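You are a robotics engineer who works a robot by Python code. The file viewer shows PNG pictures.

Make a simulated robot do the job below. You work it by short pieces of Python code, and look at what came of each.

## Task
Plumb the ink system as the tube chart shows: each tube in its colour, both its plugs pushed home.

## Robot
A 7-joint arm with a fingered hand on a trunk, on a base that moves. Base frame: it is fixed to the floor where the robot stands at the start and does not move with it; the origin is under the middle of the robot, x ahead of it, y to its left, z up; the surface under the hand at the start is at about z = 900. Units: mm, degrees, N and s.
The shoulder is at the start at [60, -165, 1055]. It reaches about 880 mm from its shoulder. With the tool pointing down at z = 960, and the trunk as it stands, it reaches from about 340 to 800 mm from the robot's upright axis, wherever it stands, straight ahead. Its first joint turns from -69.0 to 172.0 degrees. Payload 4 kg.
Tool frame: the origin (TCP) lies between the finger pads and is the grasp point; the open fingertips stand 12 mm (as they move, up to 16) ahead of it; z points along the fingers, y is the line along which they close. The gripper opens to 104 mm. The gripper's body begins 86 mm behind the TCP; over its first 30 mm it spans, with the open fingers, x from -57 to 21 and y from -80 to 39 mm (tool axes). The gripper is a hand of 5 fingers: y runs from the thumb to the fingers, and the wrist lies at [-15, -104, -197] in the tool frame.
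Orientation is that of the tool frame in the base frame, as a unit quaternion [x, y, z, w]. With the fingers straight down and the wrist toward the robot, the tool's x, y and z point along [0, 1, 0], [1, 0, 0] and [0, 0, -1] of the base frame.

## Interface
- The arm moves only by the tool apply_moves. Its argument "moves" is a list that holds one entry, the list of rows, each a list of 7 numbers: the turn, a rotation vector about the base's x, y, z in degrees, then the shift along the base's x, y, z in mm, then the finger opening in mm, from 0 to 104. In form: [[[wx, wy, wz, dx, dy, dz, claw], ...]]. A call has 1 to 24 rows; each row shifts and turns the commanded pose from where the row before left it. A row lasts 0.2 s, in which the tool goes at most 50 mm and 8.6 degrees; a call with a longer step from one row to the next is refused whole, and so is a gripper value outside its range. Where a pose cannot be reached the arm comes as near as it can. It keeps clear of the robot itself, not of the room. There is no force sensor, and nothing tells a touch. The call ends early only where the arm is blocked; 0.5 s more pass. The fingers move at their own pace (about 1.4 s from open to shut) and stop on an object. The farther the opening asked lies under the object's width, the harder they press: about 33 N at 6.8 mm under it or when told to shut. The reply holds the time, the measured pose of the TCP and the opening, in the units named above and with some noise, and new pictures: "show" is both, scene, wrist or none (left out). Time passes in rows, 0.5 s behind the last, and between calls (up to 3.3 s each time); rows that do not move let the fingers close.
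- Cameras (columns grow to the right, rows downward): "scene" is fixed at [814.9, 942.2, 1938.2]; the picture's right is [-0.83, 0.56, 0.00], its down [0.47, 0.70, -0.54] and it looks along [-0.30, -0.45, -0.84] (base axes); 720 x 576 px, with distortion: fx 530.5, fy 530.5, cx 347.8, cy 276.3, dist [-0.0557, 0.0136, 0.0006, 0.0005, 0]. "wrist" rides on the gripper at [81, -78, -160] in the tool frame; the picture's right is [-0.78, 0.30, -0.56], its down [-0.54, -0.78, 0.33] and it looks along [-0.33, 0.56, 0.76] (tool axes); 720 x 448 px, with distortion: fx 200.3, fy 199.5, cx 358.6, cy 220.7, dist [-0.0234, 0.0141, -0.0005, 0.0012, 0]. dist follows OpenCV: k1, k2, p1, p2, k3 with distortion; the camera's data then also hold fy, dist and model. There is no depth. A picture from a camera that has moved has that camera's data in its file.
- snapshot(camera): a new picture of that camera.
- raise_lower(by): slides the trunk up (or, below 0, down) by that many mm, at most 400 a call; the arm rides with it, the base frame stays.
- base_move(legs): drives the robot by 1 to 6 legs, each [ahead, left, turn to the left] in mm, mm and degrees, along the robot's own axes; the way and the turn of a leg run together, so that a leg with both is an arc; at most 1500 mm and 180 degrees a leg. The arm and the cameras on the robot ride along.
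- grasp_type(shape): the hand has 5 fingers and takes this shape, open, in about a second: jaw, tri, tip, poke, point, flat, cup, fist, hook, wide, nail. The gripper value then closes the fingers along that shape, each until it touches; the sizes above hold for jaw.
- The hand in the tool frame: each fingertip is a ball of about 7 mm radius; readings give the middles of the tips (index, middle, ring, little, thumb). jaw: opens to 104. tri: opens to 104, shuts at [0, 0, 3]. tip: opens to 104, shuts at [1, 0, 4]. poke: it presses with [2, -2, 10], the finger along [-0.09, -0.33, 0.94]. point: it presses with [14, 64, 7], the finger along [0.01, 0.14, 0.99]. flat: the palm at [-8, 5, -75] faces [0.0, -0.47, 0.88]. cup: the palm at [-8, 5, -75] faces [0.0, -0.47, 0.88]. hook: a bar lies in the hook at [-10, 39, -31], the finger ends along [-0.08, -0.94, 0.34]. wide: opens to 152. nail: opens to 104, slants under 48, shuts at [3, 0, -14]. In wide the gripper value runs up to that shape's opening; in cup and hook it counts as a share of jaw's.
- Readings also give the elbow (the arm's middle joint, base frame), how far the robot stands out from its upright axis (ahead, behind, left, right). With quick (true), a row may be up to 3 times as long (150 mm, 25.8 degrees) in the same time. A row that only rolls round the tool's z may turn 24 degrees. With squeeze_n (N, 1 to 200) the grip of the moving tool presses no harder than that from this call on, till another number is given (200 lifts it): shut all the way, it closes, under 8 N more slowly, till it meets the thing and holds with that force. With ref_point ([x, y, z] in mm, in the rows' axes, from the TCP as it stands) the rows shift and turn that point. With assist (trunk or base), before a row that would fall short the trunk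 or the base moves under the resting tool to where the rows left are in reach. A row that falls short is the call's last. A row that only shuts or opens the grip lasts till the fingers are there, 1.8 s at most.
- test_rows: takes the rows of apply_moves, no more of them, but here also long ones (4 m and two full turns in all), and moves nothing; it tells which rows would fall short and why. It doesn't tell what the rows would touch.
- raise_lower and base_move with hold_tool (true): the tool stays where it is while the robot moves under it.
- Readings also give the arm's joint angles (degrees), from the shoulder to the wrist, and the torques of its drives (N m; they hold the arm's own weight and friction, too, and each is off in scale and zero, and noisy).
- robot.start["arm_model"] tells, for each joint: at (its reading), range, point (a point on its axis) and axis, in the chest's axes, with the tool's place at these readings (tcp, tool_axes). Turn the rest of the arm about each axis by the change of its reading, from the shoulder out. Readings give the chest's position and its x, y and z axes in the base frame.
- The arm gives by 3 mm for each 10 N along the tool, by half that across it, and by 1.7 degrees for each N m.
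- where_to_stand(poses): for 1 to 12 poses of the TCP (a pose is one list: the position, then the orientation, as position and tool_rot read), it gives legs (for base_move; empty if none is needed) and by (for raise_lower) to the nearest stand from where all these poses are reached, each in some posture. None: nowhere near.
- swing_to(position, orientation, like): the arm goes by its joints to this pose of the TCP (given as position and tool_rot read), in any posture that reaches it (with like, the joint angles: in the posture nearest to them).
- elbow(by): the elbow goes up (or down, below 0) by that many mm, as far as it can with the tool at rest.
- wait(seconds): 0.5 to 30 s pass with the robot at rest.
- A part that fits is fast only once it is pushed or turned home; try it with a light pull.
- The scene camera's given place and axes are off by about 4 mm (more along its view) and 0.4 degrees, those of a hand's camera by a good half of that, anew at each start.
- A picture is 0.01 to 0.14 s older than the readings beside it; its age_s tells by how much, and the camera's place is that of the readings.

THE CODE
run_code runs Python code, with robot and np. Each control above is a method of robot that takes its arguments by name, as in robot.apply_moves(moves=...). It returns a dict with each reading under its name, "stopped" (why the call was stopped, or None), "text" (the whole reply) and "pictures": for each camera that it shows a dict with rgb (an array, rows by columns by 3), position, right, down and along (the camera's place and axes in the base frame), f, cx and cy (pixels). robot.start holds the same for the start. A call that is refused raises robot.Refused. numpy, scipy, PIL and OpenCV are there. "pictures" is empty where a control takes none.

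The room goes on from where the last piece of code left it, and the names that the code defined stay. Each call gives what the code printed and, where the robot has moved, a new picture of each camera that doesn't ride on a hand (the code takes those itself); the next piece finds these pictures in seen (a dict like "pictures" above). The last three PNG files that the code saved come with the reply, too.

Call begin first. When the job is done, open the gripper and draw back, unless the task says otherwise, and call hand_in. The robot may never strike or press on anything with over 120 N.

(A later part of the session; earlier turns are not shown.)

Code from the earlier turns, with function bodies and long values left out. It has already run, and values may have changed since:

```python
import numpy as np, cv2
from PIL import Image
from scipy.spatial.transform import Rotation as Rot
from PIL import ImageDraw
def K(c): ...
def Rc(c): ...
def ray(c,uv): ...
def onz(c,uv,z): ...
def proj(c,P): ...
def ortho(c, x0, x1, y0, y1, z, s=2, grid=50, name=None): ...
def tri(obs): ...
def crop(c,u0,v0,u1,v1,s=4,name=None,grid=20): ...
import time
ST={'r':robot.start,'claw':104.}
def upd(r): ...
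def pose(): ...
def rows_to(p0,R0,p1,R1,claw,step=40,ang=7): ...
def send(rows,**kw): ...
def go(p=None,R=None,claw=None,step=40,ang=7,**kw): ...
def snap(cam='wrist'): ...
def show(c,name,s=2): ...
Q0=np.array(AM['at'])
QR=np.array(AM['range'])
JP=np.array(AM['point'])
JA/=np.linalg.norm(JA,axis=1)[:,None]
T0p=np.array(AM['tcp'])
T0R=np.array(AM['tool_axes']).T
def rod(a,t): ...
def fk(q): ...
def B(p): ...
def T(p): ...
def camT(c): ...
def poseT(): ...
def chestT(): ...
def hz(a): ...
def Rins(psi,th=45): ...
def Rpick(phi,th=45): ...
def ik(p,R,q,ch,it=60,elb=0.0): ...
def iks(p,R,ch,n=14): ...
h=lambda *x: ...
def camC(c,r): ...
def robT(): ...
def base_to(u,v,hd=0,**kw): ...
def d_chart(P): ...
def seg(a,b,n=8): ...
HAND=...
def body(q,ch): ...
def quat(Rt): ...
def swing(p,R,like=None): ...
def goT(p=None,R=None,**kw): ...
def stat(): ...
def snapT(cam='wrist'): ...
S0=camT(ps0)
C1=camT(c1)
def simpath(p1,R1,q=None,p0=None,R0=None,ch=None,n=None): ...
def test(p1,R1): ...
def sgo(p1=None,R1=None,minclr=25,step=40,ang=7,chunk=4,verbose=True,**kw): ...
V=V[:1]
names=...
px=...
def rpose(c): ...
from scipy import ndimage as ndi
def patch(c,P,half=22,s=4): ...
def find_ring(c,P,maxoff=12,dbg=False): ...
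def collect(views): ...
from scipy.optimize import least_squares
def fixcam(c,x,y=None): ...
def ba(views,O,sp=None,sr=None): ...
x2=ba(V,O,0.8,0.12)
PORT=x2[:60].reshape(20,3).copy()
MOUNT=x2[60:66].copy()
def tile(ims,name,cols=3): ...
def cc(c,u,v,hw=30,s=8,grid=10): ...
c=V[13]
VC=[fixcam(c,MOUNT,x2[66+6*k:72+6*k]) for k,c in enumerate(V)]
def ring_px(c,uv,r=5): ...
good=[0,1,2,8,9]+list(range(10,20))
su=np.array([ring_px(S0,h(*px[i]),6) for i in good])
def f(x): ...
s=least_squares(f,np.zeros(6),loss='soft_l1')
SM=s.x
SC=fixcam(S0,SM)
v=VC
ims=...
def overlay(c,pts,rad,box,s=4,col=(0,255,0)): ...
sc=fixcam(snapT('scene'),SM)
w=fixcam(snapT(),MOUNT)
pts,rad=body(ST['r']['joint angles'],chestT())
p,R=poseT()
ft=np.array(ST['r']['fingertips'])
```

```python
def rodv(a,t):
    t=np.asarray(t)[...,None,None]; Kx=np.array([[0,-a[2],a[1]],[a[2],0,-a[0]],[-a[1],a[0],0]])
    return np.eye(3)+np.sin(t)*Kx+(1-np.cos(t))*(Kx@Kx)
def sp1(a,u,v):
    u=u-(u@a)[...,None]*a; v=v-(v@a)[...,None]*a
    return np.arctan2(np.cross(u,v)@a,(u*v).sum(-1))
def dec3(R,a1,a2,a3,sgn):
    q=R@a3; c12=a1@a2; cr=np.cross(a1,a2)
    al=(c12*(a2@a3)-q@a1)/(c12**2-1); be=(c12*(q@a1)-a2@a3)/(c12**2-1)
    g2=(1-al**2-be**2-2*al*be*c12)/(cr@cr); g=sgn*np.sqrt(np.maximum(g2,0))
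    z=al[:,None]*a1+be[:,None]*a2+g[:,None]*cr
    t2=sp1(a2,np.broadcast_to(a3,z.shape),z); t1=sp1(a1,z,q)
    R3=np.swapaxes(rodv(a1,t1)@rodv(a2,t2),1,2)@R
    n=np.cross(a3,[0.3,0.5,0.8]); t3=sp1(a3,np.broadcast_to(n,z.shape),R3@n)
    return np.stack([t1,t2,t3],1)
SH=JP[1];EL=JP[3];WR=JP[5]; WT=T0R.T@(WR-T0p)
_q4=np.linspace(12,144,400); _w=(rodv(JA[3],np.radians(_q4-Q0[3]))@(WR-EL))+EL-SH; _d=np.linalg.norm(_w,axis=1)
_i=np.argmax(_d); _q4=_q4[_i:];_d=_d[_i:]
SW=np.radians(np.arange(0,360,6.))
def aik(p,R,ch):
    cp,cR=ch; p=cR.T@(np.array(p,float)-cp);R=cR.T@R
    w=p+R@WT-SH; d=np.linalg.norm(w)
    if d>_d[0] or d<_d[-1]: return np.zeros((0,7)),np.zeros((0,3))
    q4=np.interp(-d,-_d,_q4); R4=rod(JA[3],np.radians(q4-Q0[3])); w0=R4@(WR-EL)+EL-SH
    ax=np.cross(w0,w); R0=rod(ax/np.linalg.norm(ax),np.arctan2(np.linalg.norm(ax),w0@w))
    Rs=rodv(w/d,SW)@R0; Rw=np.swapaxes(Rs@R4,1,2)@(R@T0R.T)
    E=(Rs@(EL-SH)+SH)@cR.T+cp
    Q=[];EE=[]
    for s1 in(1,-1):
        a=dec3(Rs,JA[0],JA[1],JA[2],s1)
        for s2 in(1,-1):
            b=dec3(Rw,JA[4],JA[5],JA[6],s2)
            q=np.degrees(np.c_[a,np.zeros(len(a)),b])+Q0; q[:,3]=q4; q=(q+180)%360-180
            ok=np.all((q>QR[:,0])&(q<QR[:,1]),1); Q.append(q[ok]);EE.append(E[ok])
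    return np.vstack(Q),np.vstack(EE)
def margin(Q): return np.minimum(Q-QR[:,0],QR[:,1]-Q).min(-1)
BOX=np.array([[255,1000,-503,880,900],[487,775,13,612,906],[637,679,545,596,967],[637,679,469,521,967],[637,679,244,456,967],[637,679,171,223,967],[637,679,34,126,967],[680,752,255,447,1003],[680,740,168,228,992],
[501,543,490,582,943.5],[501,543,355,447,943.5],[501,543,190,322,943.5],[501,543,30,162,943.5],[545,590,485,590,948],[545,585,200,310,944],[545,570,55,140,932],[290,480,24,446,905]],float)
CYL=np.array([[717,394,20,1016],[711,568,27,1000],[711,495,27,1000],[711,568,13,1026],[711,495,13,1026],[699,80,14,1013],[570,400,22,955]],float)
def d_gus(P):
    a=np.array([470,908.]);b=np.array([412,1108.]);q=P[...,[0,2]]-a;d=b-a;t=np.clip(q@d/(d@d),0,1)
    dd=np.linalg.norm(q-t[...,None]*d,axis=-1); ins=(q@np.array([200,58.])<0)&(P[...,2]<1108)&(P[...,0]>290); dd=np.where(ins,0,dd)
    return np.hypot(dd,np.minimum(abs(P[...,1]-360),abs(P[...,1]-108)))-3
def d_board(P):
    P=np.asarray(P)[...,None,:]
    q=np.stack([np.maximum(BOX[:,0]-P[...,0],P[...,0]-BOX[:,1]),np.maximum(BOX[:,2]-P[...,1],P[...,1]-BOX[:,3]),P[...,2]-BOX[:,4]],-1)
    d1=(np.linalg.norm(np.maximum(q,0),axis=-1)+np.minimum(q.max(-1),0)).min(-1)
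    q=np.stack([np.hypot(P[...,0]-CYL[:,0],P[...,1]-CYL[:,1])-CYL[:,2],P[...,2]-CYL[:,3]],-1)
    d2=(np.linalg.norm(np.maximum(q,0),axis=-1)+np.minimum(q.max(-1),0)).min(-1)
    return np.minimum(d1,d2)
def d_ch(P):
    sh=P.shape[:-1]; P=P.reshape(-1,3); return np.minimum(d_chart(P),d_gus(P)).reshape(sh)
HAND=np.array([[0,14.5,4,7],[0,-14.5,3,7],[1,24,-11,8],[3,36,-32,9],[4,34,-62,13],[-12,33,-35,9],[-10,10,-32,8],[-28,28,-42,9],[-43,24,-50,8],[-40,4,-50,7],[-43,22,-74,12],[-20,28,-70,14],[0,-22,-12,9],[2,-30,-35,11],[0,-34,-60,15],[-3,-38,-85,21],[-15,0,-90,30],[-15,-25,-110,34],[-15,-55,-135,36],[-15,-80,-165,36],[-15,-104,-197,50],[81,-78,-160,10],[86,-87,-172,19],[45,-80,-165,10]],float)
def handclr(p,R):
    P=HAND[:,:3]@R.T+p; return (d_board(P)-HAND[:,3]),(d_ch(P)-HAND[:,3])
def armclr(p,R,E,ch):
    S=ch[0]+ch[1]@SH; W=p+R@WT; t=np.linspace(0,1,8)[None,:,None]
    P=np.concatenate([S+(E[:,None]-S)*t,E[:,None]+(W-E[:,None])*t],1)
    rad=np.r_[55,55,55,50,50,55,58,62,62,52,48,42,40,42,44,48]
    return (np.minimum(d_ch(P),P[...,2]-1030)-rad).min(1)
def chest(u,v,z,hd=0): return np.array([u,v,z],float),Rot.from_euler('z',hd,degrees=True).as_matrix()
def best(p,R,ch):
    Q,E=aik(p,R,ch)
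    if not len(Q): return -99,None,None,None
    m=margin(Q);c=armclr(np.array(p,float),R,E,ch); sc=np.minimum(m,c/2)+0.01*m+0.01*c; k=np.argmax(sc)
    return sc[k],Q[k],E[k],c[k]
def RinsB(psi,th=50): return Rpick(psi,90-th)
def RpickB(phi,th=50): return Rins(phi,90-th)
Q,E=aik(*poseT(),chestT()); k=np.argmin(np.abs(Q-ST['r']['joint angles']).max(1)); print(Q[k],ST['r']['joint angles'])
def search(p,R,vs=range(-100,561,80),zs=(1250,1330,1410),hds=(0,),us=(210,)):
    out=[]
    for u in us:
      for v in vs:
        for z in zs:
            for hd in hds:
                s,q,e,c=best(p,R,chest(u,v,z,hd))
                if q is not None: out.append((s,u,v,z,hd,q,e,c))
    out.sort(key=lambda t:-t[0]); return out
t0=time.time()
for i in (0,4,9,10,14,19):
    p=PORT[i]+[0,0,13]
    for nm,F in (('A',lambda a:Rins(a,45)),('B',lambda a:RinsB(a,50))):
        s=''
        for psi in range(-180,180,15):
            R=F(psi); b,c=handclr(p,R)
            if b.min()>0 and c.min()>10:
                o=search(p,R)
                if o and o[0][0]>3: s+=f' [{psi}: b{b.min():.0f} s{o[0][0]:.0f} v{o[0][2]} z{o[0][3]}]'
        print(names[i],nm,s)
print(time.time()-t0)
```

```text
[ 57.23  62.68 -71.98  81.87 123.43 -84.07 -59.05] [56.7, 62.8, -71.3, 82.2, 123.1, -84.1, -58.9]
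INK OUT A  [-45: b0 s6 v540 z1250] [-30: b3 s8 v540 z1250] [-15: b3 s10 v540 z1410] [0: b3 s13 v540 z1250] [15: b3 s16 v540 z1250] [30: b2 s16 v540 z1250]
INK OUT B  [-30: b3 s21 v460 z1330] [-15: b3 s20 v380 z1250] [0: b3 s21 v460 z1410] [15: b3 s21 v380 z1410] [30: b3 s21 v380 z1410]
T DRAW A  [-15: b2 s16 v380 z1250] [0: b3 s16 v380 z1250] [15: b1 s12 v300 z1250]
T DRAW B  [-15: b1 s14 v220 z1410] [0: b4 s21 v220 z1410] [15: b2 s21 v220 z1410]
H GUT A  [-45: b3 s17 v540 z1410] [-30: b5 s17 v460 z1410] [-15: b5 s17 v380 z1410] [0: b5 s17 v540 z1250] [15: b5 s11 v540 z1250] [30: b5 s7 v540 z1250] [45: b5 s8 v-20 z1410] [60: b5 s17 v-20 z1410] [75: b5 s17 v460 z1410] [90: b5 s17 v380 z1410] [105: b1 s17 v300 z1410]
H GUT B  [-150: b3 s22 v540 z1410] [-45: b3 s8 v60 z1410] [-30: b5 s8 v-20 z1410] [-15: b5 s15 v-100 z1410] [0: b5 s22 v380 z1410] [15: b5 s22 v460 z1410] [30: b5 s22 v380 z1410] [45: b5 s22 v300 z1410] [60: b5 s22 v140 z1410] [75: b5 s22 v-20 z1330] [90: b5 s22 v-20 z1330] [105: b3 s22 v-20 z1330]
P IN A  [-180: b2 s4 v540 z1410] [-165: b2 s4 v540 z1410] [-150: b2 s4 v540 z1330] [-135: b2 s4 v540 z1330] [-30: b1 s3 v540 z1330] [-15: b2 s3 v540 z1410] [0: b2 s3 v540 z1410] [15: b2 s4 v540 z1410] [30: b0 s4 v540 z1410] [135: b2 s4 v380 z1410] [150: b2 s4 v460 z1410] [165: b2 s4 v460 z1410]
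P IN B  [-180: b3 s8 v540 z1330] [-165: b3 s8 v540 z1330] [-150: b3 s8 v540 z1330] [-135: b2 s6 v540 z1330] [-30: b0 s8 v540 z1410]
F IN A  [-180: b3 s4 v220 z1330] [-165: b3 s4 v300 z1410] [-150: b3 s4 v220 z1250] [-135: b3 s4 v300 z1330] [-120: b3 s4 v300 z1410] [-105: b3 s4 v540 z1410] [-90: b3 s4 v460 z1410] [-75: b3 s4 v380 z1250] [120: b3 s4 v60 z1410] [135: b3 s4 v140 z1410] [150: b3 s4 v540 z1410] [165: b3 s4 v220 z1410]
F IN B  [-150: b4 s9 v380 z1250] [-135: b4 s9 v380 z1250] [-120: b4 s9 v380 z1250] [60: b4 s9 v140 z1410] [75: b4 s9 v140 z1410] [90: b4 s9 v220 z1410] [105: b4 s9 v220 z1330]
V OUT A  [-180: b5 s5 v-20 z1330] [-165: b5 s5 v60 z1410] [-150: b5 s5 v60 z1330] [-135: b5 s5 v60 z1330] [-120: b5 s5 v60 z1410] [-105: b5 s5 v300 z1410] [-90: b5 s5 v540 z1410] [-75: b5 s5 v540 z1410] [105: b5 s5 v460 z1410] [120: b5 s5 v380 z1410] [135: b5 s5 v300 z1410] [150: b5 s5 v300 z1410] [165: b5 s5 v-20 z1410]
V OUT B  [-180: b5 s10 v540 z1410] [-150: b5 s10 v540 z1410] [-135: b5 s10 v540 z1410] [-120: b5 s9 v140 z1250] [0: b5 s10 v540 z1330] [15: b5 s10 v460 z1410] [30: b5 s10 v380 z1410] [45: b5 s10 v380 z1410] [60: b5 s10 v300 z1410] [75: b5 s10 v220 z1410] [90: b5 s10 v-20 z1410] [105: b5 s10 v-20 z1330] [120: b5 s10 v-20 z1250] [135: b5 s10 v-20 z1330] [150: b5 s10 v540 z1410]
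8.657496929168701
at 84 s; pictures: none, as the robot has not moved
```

```python
def armclr(p,R,E,ch):
    S=ch[0]+ch[1]@SH; W=p+R@WT; t=np.linspace(0,1,8)[None,:,None]
    P=np.concatenate([S+(E[:,None]-S)*t,E[:,None]+(W-E[:,None])*t],1)
    rad=np.r_[55,55,55,50,50,55,58,62,62,52,48,42,40,42,44,48]
    return (np.minimum(d_ch(P),d_board(P))-rad).min(1)
for phi in (170,180,190):
    o=search(np.array([384,626,908.]),RpickB(phi),vs=range(300,561,65),zs=(1170,1250,1330,1410),us=(120,210),hds=(0,))
    for t in o[:3]: print(phi,round(t[0]),t[1:5],t[5].round(),t[6].round(),round(t[7]))
o=search(PORT[1]+[0,0,13],RinsB(10),vs=range(300,561,65),zs=(1170,1250,1330,1410),us=(120,210),hds=(0,))
for t in o[:6]: print(round(t[0]),t[1:5],t[5].round(),t[6].round(),round(t[7]))
sgo([620,60,1150],Rins(165,40))
print(base_to(205,520)); stat()
```

```text
170 23 (210, 430, 1410, 0) [  57.    9. -121.   92.  107.  -17.  -11.] [ 547.  230. 1217.] 44
170 21 (210, 430, 1330, 0) [  72.    8. -125.  105.   97.  -12.   11.] [ 586.  237. 1213.] 41
170 21 (210, 365, 1410, 0) [  58.   -3. -123.   82.  116.  -15.  -14.] [ 550.  234. 1222.] 47
180 26 (210, 430, 1410, 0) [  59.    4. -122.   86.  123.  -25.  -30.] [ 555.  256. 1226.] 54
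180 24 (210, 495, 1410, 0) [  61.   14. -124.   94.  124.  -25.  -35.] [ 554.  263. 1237.] 56
180 23 (210, 560, 1410, 0) [  61.   24. -125.   99.  125.  -26.  -42.] [ 540.  271. 1248.] 49
190 27 (210, 495, 1410, 0) [  59.   11. -121.   89.  123.  -36.  -40.] [ 553.  282. 1230.] 54
190 26 (210, 560, 1410, 0) [  60.   21. -122.   95.  122.  -37.  -45.] [ 544.  290. 1240.] 54
190 24 (210, 430, 1410, 0) [  57.    1. -119.   80.  124.  -37.  -37.] [ 550.  276. 1219.] 47
33 (210, 300, 1410, 0) [  64.   13. -115.   98.  -11.  -39.   27.] [ 566.   79. 1256.] 65
32 (210, 365, 1410, 0) [  65.   23. -116.  105.  -17.  -36.   29.] [ 554.   84. 1267.] 63
32 (210, 300, 1330, 0) [  77.   13. -116.  108.   -1.  -44.   28.] [ 594.   79. 1248.] 65
29 (210, 365, 1330, 0) [  78.   24. -119.  115.   -6.  -41.   29.] [ 579.   81. 1258.] 65
29 (210, 430, 1410, 0) [  64.   34. -116.  109.  -23.  -31.   30.] [ 528.   90. 1277.] 56
27 (120, 300, 1330, 0) [  83.   10. -120.   93.    0.  -28.   34.] [ 513.   94. 1282.] 52
t 84.7 tcp [ 616.83   58.54 1148.8 ] q [ 64.  61. -71.  88. 130. -86. -39.] elb [ 426. -196. 1326.] open 15.5 chart clr 163 chest [ 202.  252. 1400.]
(np.float64(209.78984534289017), np.float64(522.8091724434512), 0.1999999999999993)
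t 87.1 tcp [ 627.06  320.47 1149.1 ] q [ 64.  61. -71.  88. 130. -86. -39.] elb [ 435.   66. 1326.] open 15.5 chart clr 94 chest [ 211.  516. 1400.]
at 87 s; pictures: scene
```

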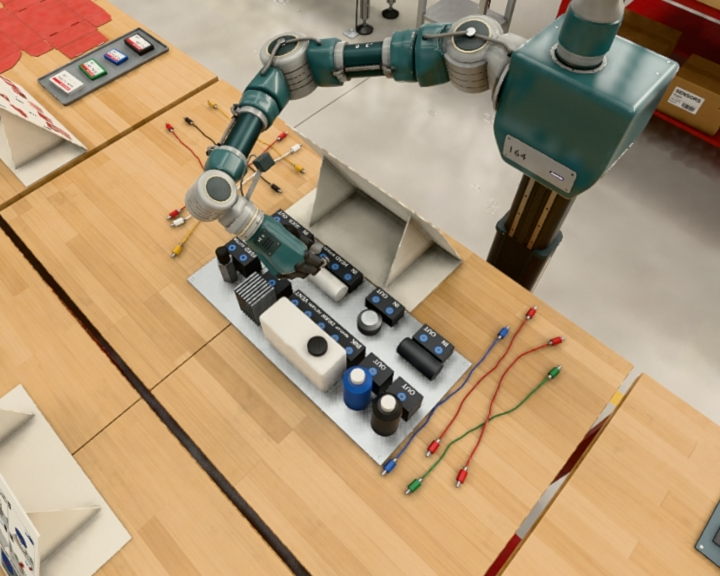

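```python
go(claw=34)
W=[]
for p,R in [([560,560,1130],RpickB(180)),([450,640,1060],RpickB(180)),([400,640,980],RpickB(180)),([450,650,960],RpickB(180))]:
    if not sgo(p,R): break
    W.append(snapT())
show(W[-1],'w.png')
tile([ortho(fixcam(c,MOUNT),340,440,590,690,908,s=6,grid=20) for c in W],'o.png',2)
```

```text
t 90.4 tcp [ 559.87  558.24 1130.9 ] q [ 64.  34. -78. 100. 118. -73. -21.] elb [ 536.  180. 1275.] open 35.0 chart clr 77 chest [ 212.  516. 1401.]
t 91.7 tcp [ 449.82  642.12 1062.4 ] q [ 56.  26. -88. 109. 102. -56.  -8.] elb [ 530.  226. 1227.] open 35.0 chart clr 38 chest [ 211.  517. 1401.]
NOT MOVING: clr -4 err 0.0 [ 48.  26. -94. 106.  94. -49. -12.] every row is in reach
at 92 s; pictures: scene, w.png, o.png
```

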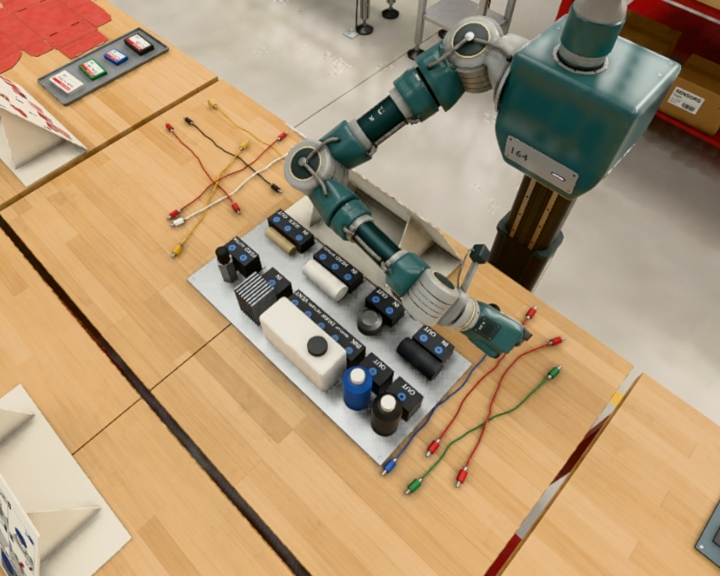

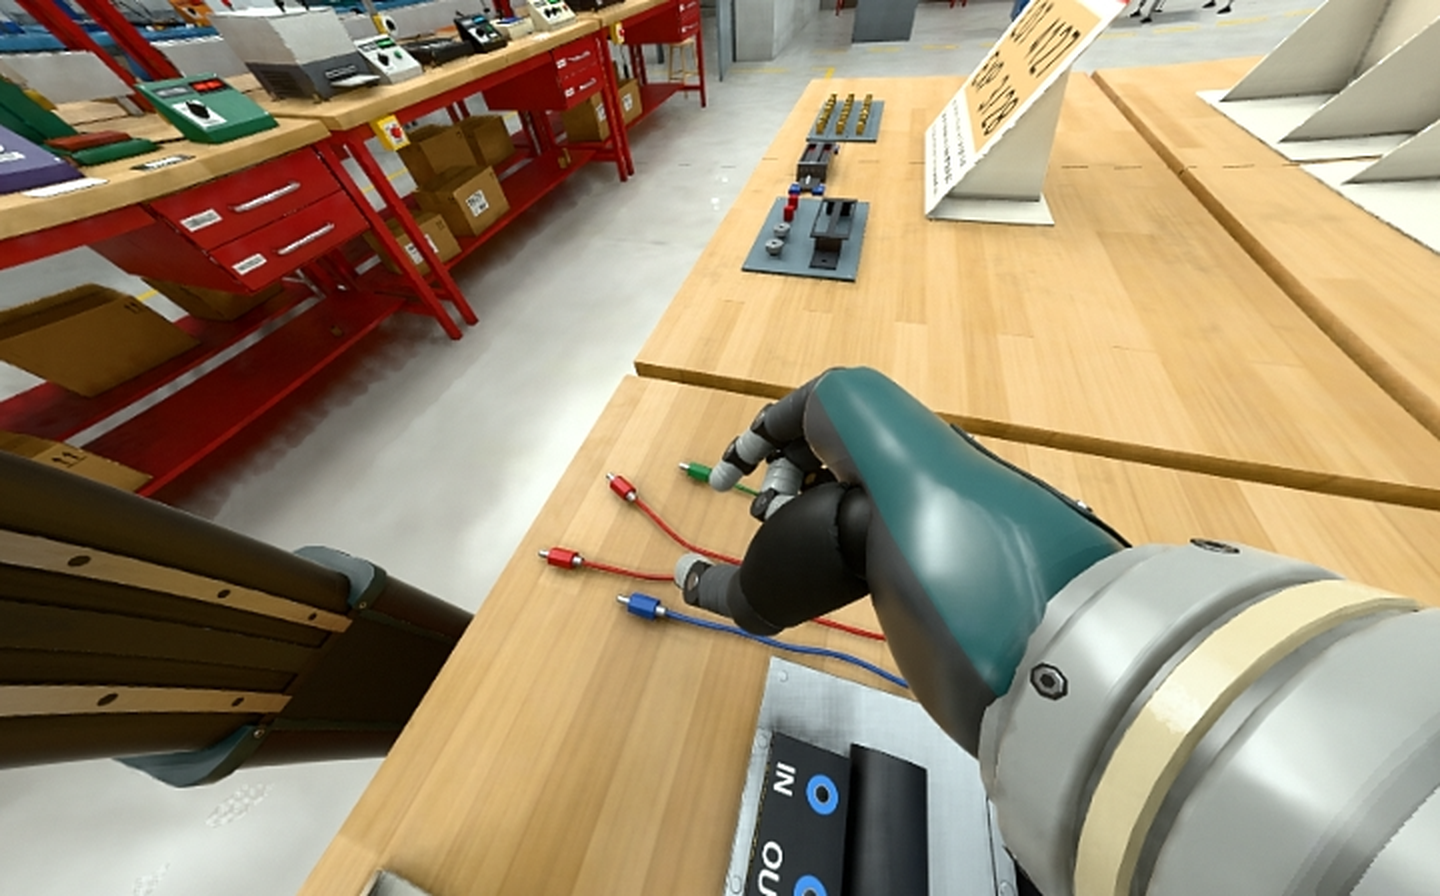

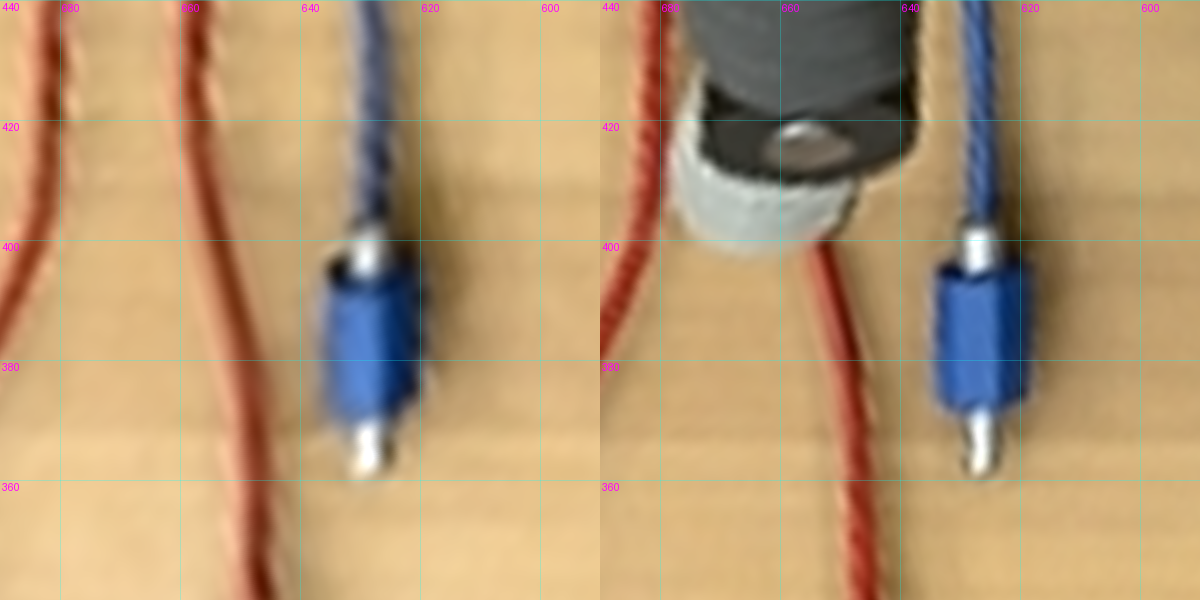

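```python
r=upd(robot.elbow(by=70)); stat()
for p,R in [([400,640,980],RpickB(180)),([450,650,960],RpickB(180)),([420,660,935],RpickB(180))]:
    if not sgo(p,R): break
    W.append(snapT())
show(W[-1],'w.png')
tile([ortho(fixcam(c,MOUNT),340,440,590,690,908,s=6,grid=20) for c in W[1:]],'o.png',2)
```

```text
t 92.7 tcp [ 450.76  644.57 1061.9 ] q [  72.   24. -105.  109.  115.  -42.  -14.] elb [ 569.  230. 1293.] open 35.0 chart clr 101 chest [ 211.  518. 1399.]
t 93.8 tcp [399.31 636.75 976.9 ] q [  64.   23. -114.  106.  108.  -33.  -17.] elb [ 552.  244. 1253.] open 35.0 chart clr 47 chest [ 211.  516. 1403.]
t 95.3 tcp [450.62 650.03 960.4 ] q [  60.   20. -107.   95.  115.  -41.  -26.] elb [ 549.  257. 1232.] open 35.0 chart clr 53 chest [ 211.  516. 1403.]
t 96.1 tcp [420.41 661.22 935.3 ] q [  58.   18. -110.   94.  112.  -36.  -25.] elb [ 544.  270. 1217.] open 35.0 chart clr 39 chest [ 211.  517. 1402.]
at 96 s; pictures: scene, w.png, o.png
```

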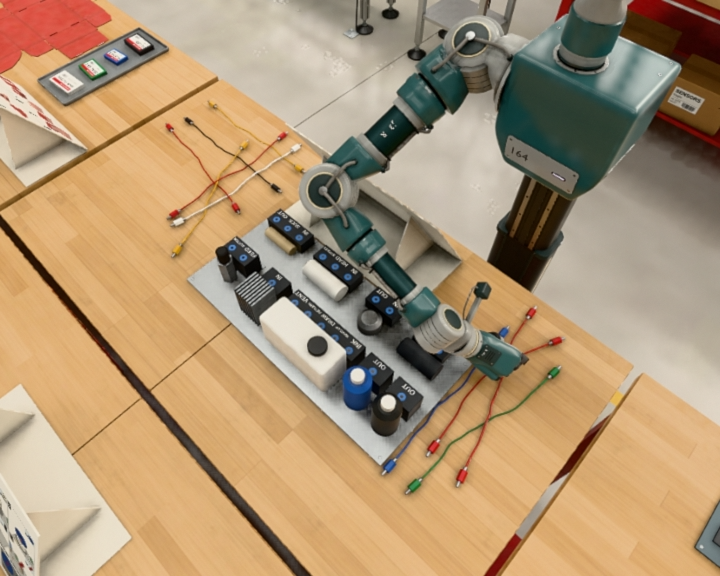

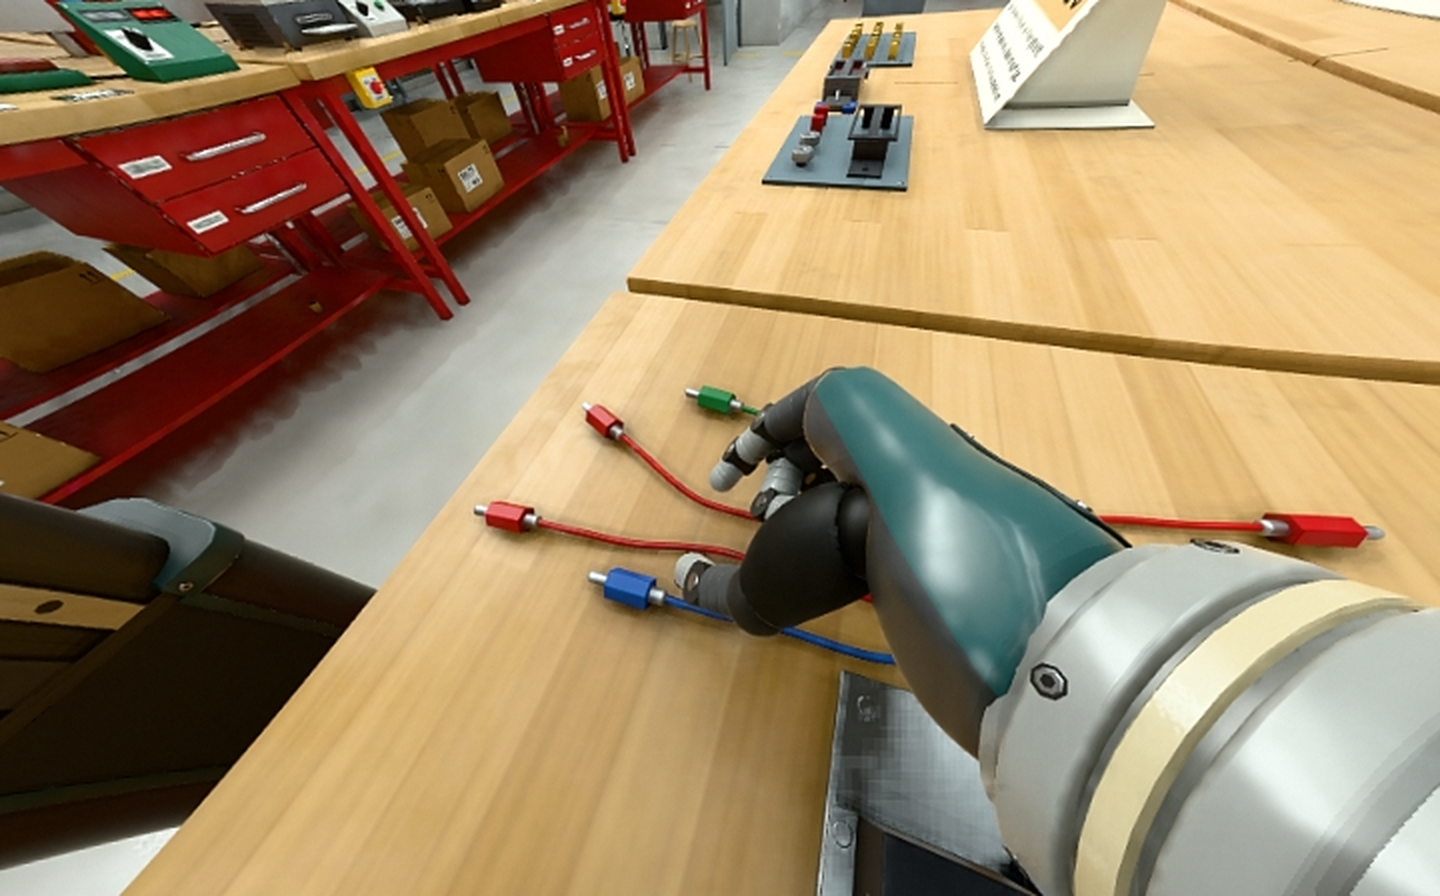

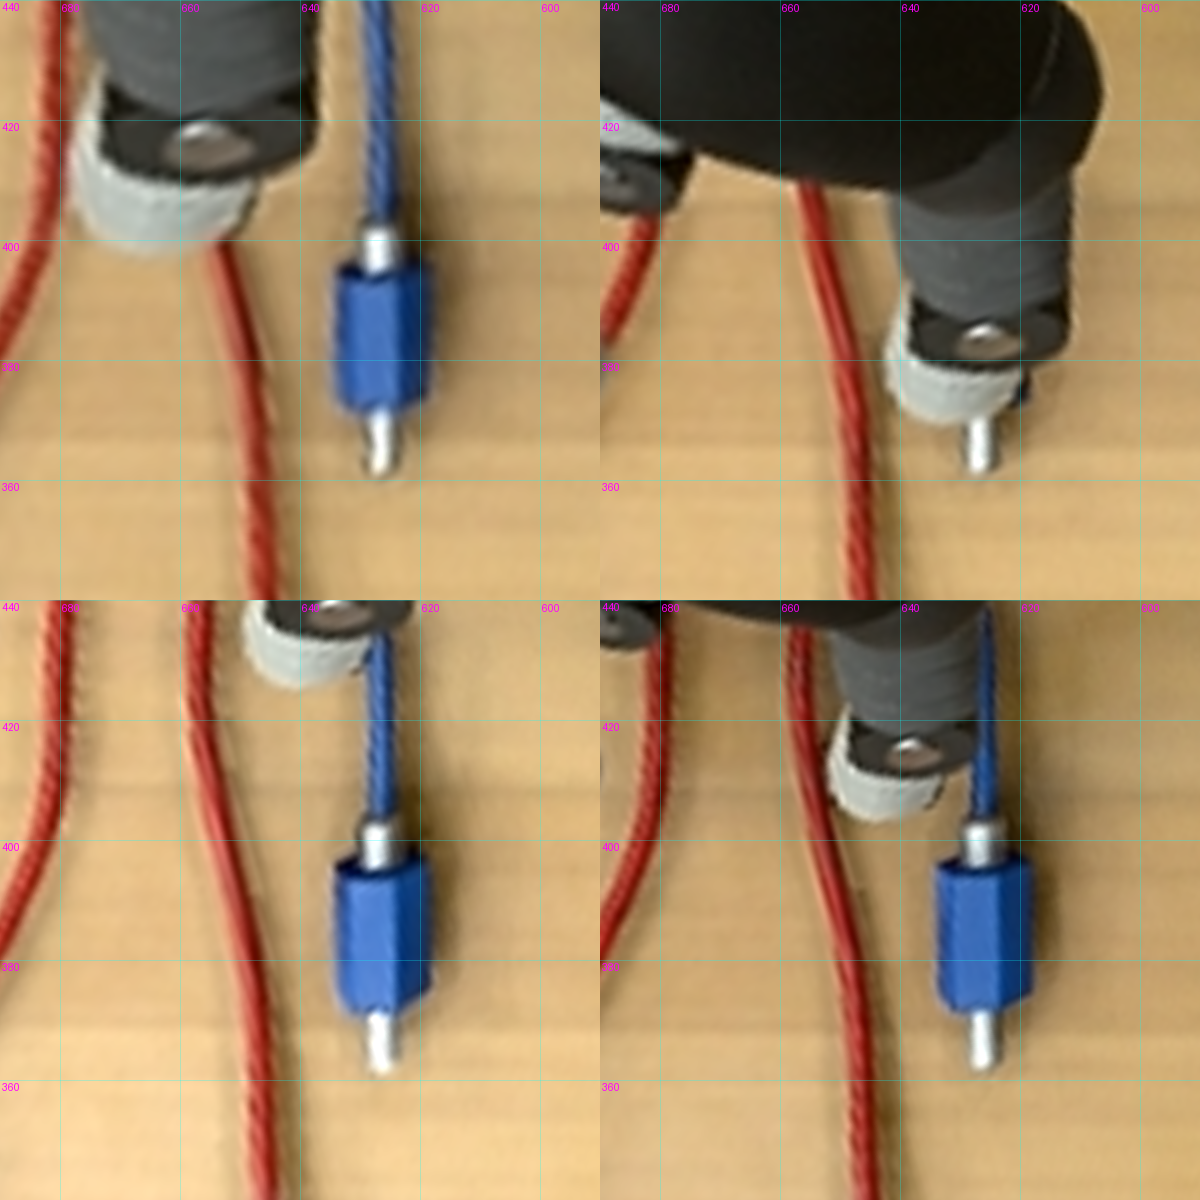

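```python
DIM=dict(Lb=22.,Rb=8.,Ls=12.,Rs=3.,Lc=7.,Rc=3.7,Rt=2.2)
def frame(az,el,roll):
    a=np.array([np.cos(np.radians(el))*np.cos(np.radians(az)),np.cos(np.radians(el))*np.sin(np.radians(az)),np.sin(np.radians(el))])
    n=np.array([-np.sin(np.radians(az)),np.cos(np.radians(az)),0]); return rod(a,np.radians(roll))@np.array([a,n,np.cross(a,n)]).T
def polys(c,ctr,F,D,tube=8):
    o=F.T@(c['position']-ctr); L=D['Lb']/2
    def ring(x,r,n,ph=0): t=np.arange(n)*2*np.pi/n+ph; return np.c_[np.full(n,x),r*np.cos(t),r*np.sin(t)]
    def cyl(x0,x1,r,lab):
        out=[(lab,np.vstack([ring(x0,r,16),ring(x1,r,16)]))]
        ang=np.arctan2(o[2],o[1])
        for j,(t0,t1) in enumerate([(-80,-20),(20,80)]):
            t=ang+np.radians([t0,t1]); q=np.c_[r*np.cos(t),r*np.sin(t)]
            out.append((lab+1+j,np.vstack([np.c_[[x0]*2,q],np.c_[[x1]*2,q]])))
        return out
    A=ring(-L,D['Rb'],6);Bq=ring(L,D['Rb'],6); bod=[]
    for i in range(6):
        j=(i+1)%6; m=(A[i]+A[j]+Bq[i]+Bq[j])/4
        if (o-m)@(m*[0,1,1])>0: bod.append((1+i,np.array([A[i],A[j],Bq[j],Bq[i]])))
    if o[0]<-L: bod.append((7,A))
    if o[0]>L: bod.append((7,Bq))
    stem=cyl(L,L+D['Ls'],D['Rs'],8); col=cyl(-L-D['Lc'],-L,D['Rc'],11); tb=cyl(-L-D['Lc']-tube,-L-D['Lc'],D['Rt'],14)[:1]
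    if o[0]<-L: P=stem+bod+col+tb
    elif o[0]>L: P=tb+col+bod+stem
    else: P=tb+col+stem+bod
    return [(l,proj(c,q@F.T+ctr)) for l,q in P]
SS=6
def render(c,ctr,F,D,box,extra=None):
    u0,v0,u1,v1=box; im=np.zeros(((v1-v0)*SS,(u1-u0)*SS),np.uint8)
    for l,q in polys(c,ctr,F,D):
        q=((q-[u0,v0]+.5)*SS-.5); hull=cv2.convexHull(np.round(q*16).astype(np.int32))
        cv2.fillConvexPoly(im,hull,int(l),cv2.LINE_8,4)
    return im
def cover(im,box,sig=0.45):
    u0,v0,u1,v1=box; out=[]
    for l in range(1,15):
        m=(im==l)
        if m.any():
            a=cv2.resize(m.astype(np.float32),(u1-u0,v1-v0),interpolation=cv2.INTER_AREA); out.append(cv2.GaussianBlur(a,(5,5),sig).ravel())
    return np.array(out).T
class PV:
    def __init__(s,c,ctr,F,D=None,mask=None,band=3):
        D=D or DIM; s.c=c; q=np.vstack([q for l,q in polys(c,ctr,F,D)]); H,Wd=c['rgb'].shape[:2]
        lo=np.floor(q.min(0)).astype(int)-7;hi=np.ceil(q.max(0)).astype(int)+8
        s.box=(max(lo[0],0),max(lo[1],0),min(hi[0],Wd),min(hi[1],H)); u0,v0,u1,v1=s.box
        im=render(c,ctr,F,D,s.box)
        m=cv2.resize(((im>0)&(im<14)).astype(np.float32),(u1-u0,v1-v0),interpolation=cv2.INTER_AREA)>.2
        s.w=ndi.binary_dilation(m,iterations=band)
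        if mask is not None: s.w&=~mask[v0:v1,u0:u1]
        s.w=s.w.ravel(); s.I=c['rgb'][v0:v1,u0:u1].reshape(-1,3).astype(float)[s.w]
        yy,xx=np.mgrid[-1:1:(v1-v0)*1j,-1:1:(u1-u0)*1j]; s.bg=np.stack([np.ones_like(xx),xx,yy],-1).reshape(-1,3)[s.w]
    def res(s,ctr,F,D=None):
        C=cover(render(s.c,ctr,F,D or DIM,s.box),s.box)[s.w]; A=np.c_[C,s.bg*(1-C.sum(1))[:,None]]
        mu=s.I.mean(0); co=np.linalg.solve(A.T@A+0.02*np.eye(A.shape[1]),A.T@(s.I-mu))
        r=(A@co+mu-s.I); return (r/np.sqrt(1+np.linalg.norm(r,axis=1,keepdims=True)/30)).ravel()
def gn(f,x,steps,it=12):
    x=np.array(x,float); steps=np.array(steps,float); r=f(x); lam=1e-3
    for k in range(it):
        J=np.array([(f(x+np.eye(len(x))[i]*steps[i])-f(x-np.eye(len(x))[i]*steps[i]))/2 for i in range(len(x))]).T
        Hh=J.T@J; g=J.T@r; d=-np.linalg.solve(Hh+lam*np.diag(np.diag(Hh))+1e-6*np.eye(len(x)),g); ok=False
        for al in (2,1,.5,.2):
            xn=x+np.clip(al*d,-6,6)*steps; rn=f(xn)
            if rn@rn<r@r:
                imp=1-rn@rn/(r@r); x,r,ok=xn,rn,True; break
        if not ok or imp<3e-4: break
    return x,r
def drawplug(c,ctr,F,hw=30,s=8,D=None,draw=True):
    uv=proj(c,ctr); H,Wd=c['rgb'].shape[:2]
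    u0=int(np.clip(uv[0]-hw,0,Wd-2*hw));v0=int(np.clip(uv[1]-hw,0,H-2*hw))
    im=crop(c,u0,v0,u0+2*hw,v0+2*hw,s,grid=10); d=ImageDraw.Draw(im)
    if draw:
      for l,q in polys(c,ctr,F,D or DIM):
        if l in(9,10,12,13,14): continue
        q=cv2.convexHull(((q-[u0,v0]+.5)*s).astype(np.float32))[:,0]; d.polygon([tuple(x) for x in q],outline=(0,255,0) if l<8 else (255,0,255))
    return im
WC=[fixcam(c,MOUNT) for c in W]
ks=['Lb','Rb','Ls','Rs','Lc','Rc']
ctr=np.array([383.5,626.7,908]);F=frame(180,0,0)
use=[WC[1],WC[3],WC[4]]
pv=[PV(c,ctr,F) for c in use]
def f(x):
    D=dict(DIM);D.update(zip(ks,x[:6])); F=frame(*x[6:9])
    return np.concatenate([p.res(np.r_[x[9+2*i:11+2*i],908],F,D) for i,p in enumerate(pv)])
t0=time.time()
x,r=gn(f,[DIM[k] for k in ks]+[180,0,0]+[383.5,626.7]*3,[.3,.2,.3,.2,.3,.2,1,1,3]+[.25]*6)
print(x,r.std(),time.time()-t0)
D=dict(DIM);D.update(zip(ks,x[:6]))
tile([drawplug(c,np.r_[x[9+2*i:11+2*i],908],frame(*x[6:9]),D=D) for i,c in enumerate(use)],'a.png')
```

```text
[ 21.65   7.64  10.66   3.91   7.02   2.52 179.96   0.83  -0.64 384.41 626.38 385.31 626.51 385.31 626.15] 10.005323732166723 3.102679967880249
at 96 s; pictures: a.png
```

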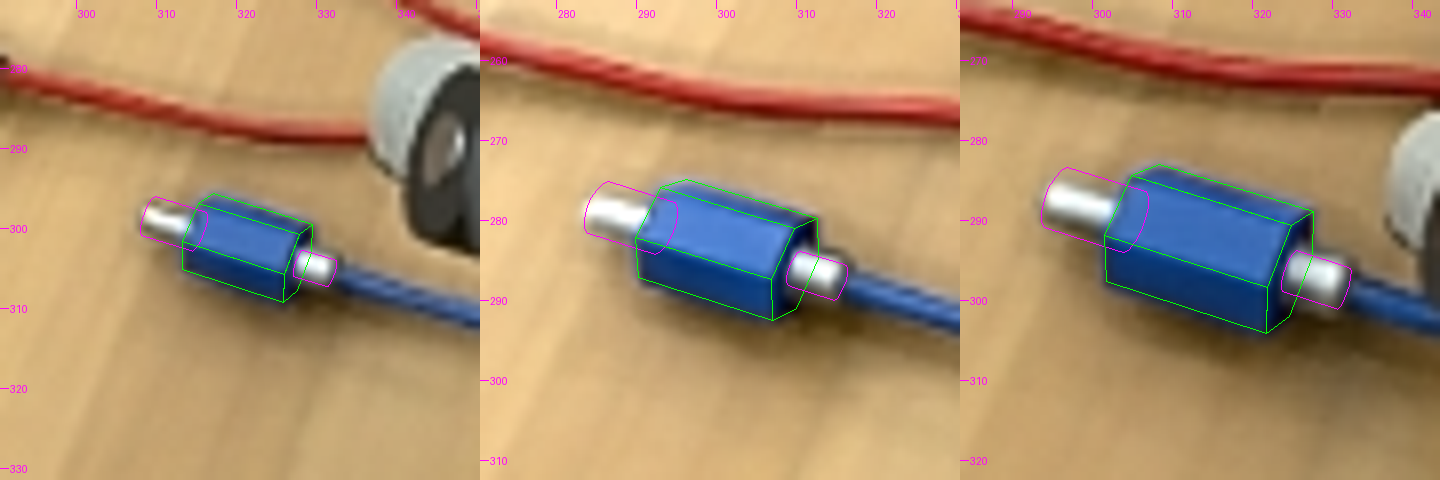

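```python
DIM.update(Lb=21.8,Rb=7.8,Ls=11,Rs=2.9,Lc=7,Rc=3.4)
sgo([470,640,1080],RpickB(180))
X=[]
for p,R in [([580,600,1100],Rins(180,20)),([620,560,1100],Rins(180,0)),([650,520,1090],RinsB(5,25)),([660,500,1070],RinsB(10,50))]:
    q,clr,e=simpath(np.array(p,float),R); print(q.round(),clr)
    if not sgo(p,R): break
    X.append(snapT())
show(X[-1],'w.png')
```

```text
t 97.4 tcp [ 471.88  639.56 1082.  ] q [  74.   25. -103.  108.  119.  -45.  -16.] elb [ 570.  228. 1307.] open 35.0 chart clr 110 chest [ 211.  517. 1400.]
[  82.   31. -101.  105.  113.  -48.  -23.] 119.60456946911998
t 99.1 tcp [ 578.06  600.34 1098.1 ] q [  82.   31. -101.  106.  112.  -47.  -22.] elb [ 571.  200. 1355.] open 35.0 chart clr 143 chest [ 212.  517. 1402.]
[  88.   38. -106.  114.   92.  -39.  -19.] 123.6202866926908
t 100.2 tcp [ 619.42  560.   1099.4 ] q [  86.   38. -106.  114.   91.  -39.  -18.] elb [ 548.  160. 1384.] open 35.0 chart clr 122 chest [ 211.  517. 1407.]
[  84.   48. -109.  123.   56.  -32.  -13.] 59.73949381312758
t 101.6 tcp [ 649.52  518.74 1090.8 ] q [  82.   48. -107.  124.   55.  -33.  -13.] elb [ 507.  115. 1370.] open 35.0 chart clr 58 chest [ 211.  516. 1407.]
[ 60.  57. -97. 126.  10. -25.  -8.] 33.65474282375227
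t 103.0 tcp [ 660.98  500.89 1069.1 ] q [ 59.  56. -96. 126.  10. -26.  -9.] elb [ 446.   84. 1297.] open 35.0 chart clr 44 chest [ 211.  514. 1407.]
at 103 s; pictures: scene, w.png
```

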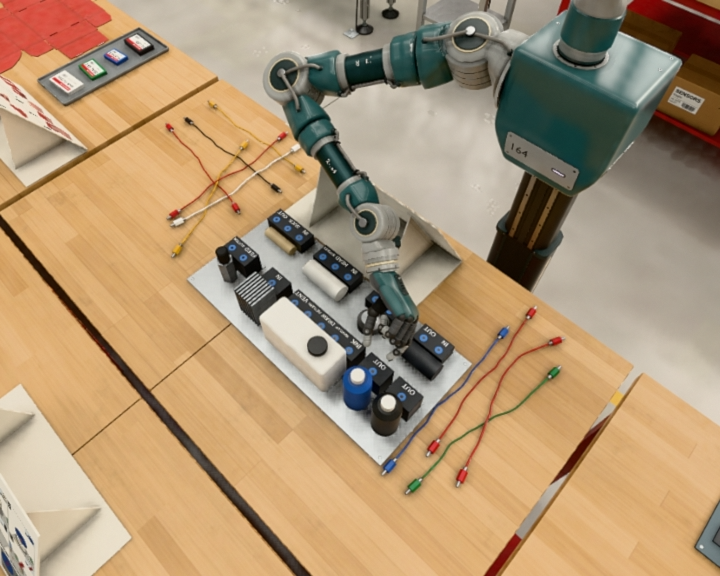

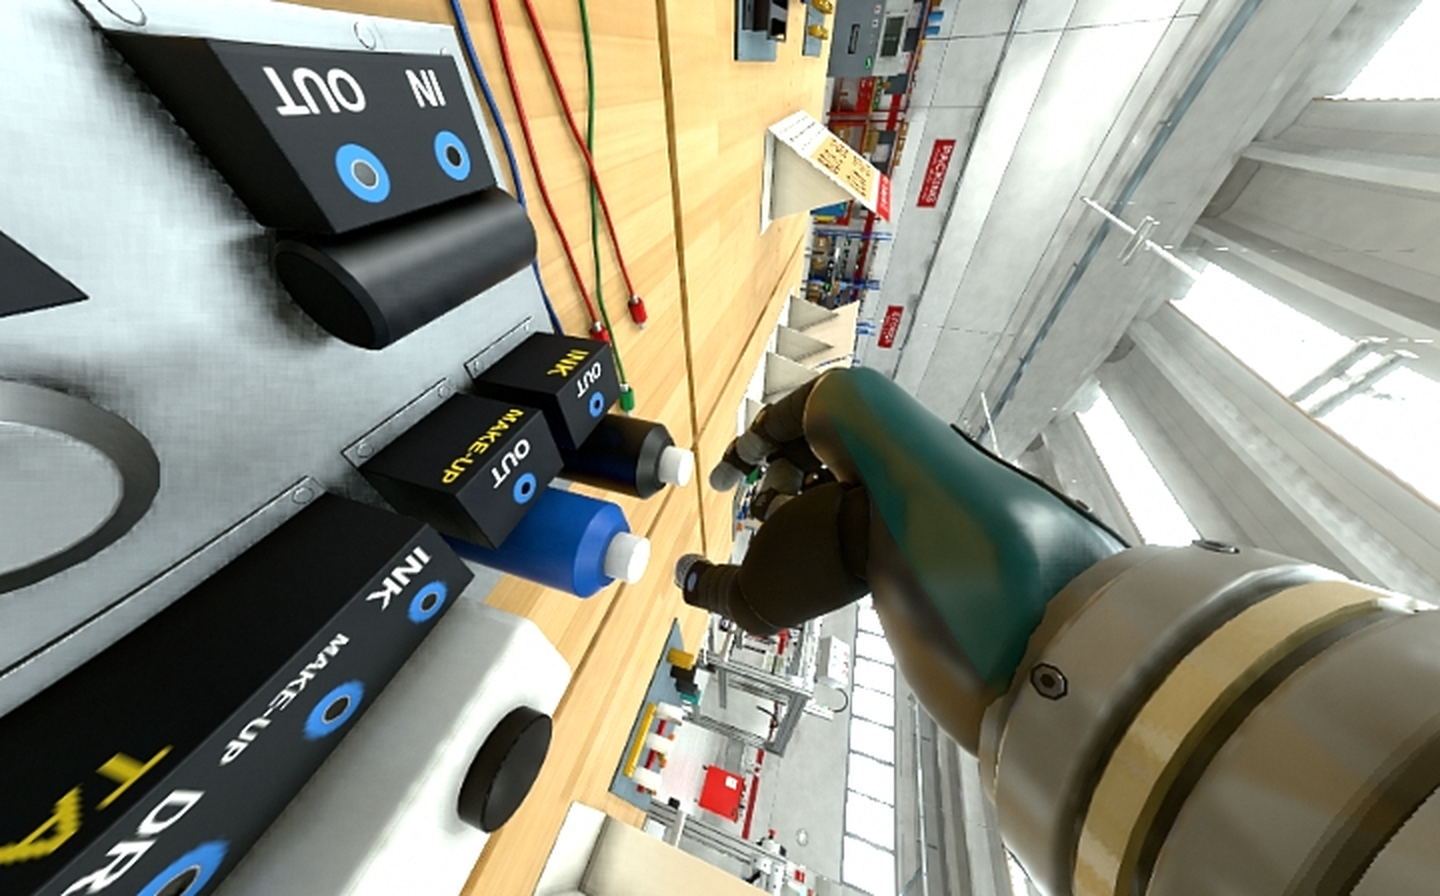

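```python
for p,R in [([660,560,1060],RinsB(20,40)),([650,495,1020],RinsB(10,50)),([660,400,1050],RinsB(10,40)),([660,300,1060],RinsB(30,30))]:
    q,clr,e=simpath(np.array(p,float),R); print(q.round(),clr)
    if not sgo(p,R,minclr=20): break
    X.append(snapT())
ALL=V+W+X
O=[]
for k,c in enumerate(ALL):
    cf=fixcam(c,MOUNT)
    for i in range(20):
        b=find_ring(cf,PORT[i],6)
        if b: O.append((k,i,b[0],b[1]))
print(np.bincount([o[0] for o in O]))
used=sorted(set(o[0] for o in O)); AV=[ALL[k] for k in used]; O=[(used.index(o[0]),)+o[1:] for o in O]
x3=ba(AV,O,0.45,0.05); print(np.c_[PORT,x3[:60].reshape(20,3)]); print(x3[66:].reshape(-1,6))
```

```text
[  79.   43. -112.  118.   37.  -19.  -18.] 56.14697528102025
t 104.2 tcp [ 659.41  558.03 1059.9 ] q [  78.   43. -112.  119.   36.  -20.  -18.] elb [ 521.  136. 1349.] open 35.0 chart clr 64 chest [ 211.  517. 1407.]
[ 47.  56. -91. 121.   3. -21.  -9.] 2.4270769667716934
NOT MOVING: clr 2 err 0.0 [ 47.  56. -91. 121.   3. -21.  -9.] every row is in reach
[10 12 10 10  4  4  7 11 15 12 17 14 14 10  4  1  0  1  0  4  6  7  6  4]
rms px 0.06418515790012305 max 0.31683192733896703 mount [-1.53  0.18  4.18  0.09  0.18 -0.03]
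[[666.53 569.84 966.93 666.04 569.52 964.72]
 [666.1  495.12 966.69 665.69 494.66 964.71]
 [665.57 429.88 967.13 665.25 429.71 964.86]
 [665.29 389.86 967.17 664.99 389.71 964.86]
 [665.02 349.91 967.17 664.81 349.79 964.94]
 [664.75 309.85 967.3  664.54 309.71 965.08]
 [664.59 269.81 967.43 664.46 269.67 965.23]
 [664.07 196.96 967.59 664.05 196.8  965.53]
 [663.59 100.06 968.67 663.62  99.89 967.  ]
 [663.33  60.21 968.78 663.39  60.15 967.23]
 [529.63 556.08 942.7  529.35 555.48 940.9 ]
 [529.5  515.98 942.99 529.17 515.49 940.93]
 [529.   420.85 943.42 528.67 420.64 940.98]
 [528.73 380.82 943.4  528.49 380.55 941.05]
 [528.23 295.88 943.57 528.14 295.52 941.37]
 [528.   255.85 943.7  527.98 255.47 941.57]
 [527.83 215.96 943.79 527.81 215.59 941.7 ]
 [527.51 135.89 944.79 527.6  135.58 942.62]
 [527.26  96.01 944.9  527.38  95.7  942.7 ]
 [527.08  56.28 945.06 527.25  55.98 942.86]]
[[ 0.64 -0.35  0.02 -0.04 -0.05 -0.03]
 [ 0.16  0.38 -0.33  0.02 -0.02 -0.01]
 [ 0.4   0.6   0.27  0.07 -0.01 -0.02]
 [ 0.12 -0.04 -0.3  -0.01 -0.01  0.02]
 [-0.14 -0.23 -0.43 -0.02 -0.01  0.01]
 [-0.09 -0.27  0.4  -0.01  0.01 -0.01]
 [-1.19 -0.34 -0.16 -0.01  0.03 -0.04]
 [-0.7   0.3   0.08  0.04  0.02 -0.04]
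 [-0.6  -0.42 -0.24 -0.05  0.02  0.07]
 [ 0.33 -0.21 -0.37 -0.02 -0.03  0.01]
 [ 0.02  0.13  0.5   0.03  0.01  0.03]
 [-0.03 -0.23  0.72  0.02  0.02  0.02]
 [-0.52  0.7  -0.14  0.01  0.02 -0.01]
 [-0.01  0.03  0.14  0.    0.   -0.01]
 [ 0.46 -0.55  0.38 -0.03 -0.03  0.02]
 [ 0.12  0.18  0.01  0.01 -0.01  0.  ]
 [-0.14  0.03 -0.03  0.    0.01 -0.  ]
 [ 0.63  0.05 -0.26  0.   -0.03  0.01]
 [-0.54  0.32  0.13  0.02  0.03 -0.  ]
 [-0.22  0.02  0.22  0.    0.01  0.01]
 [ 0.47 -0.46 -0.25 -0.03 -0.01 -0.  ]
 [ 0.09  1.33 -0.02  0.01 -0.01  0.02]]
at 104 s; pictures: scene
```

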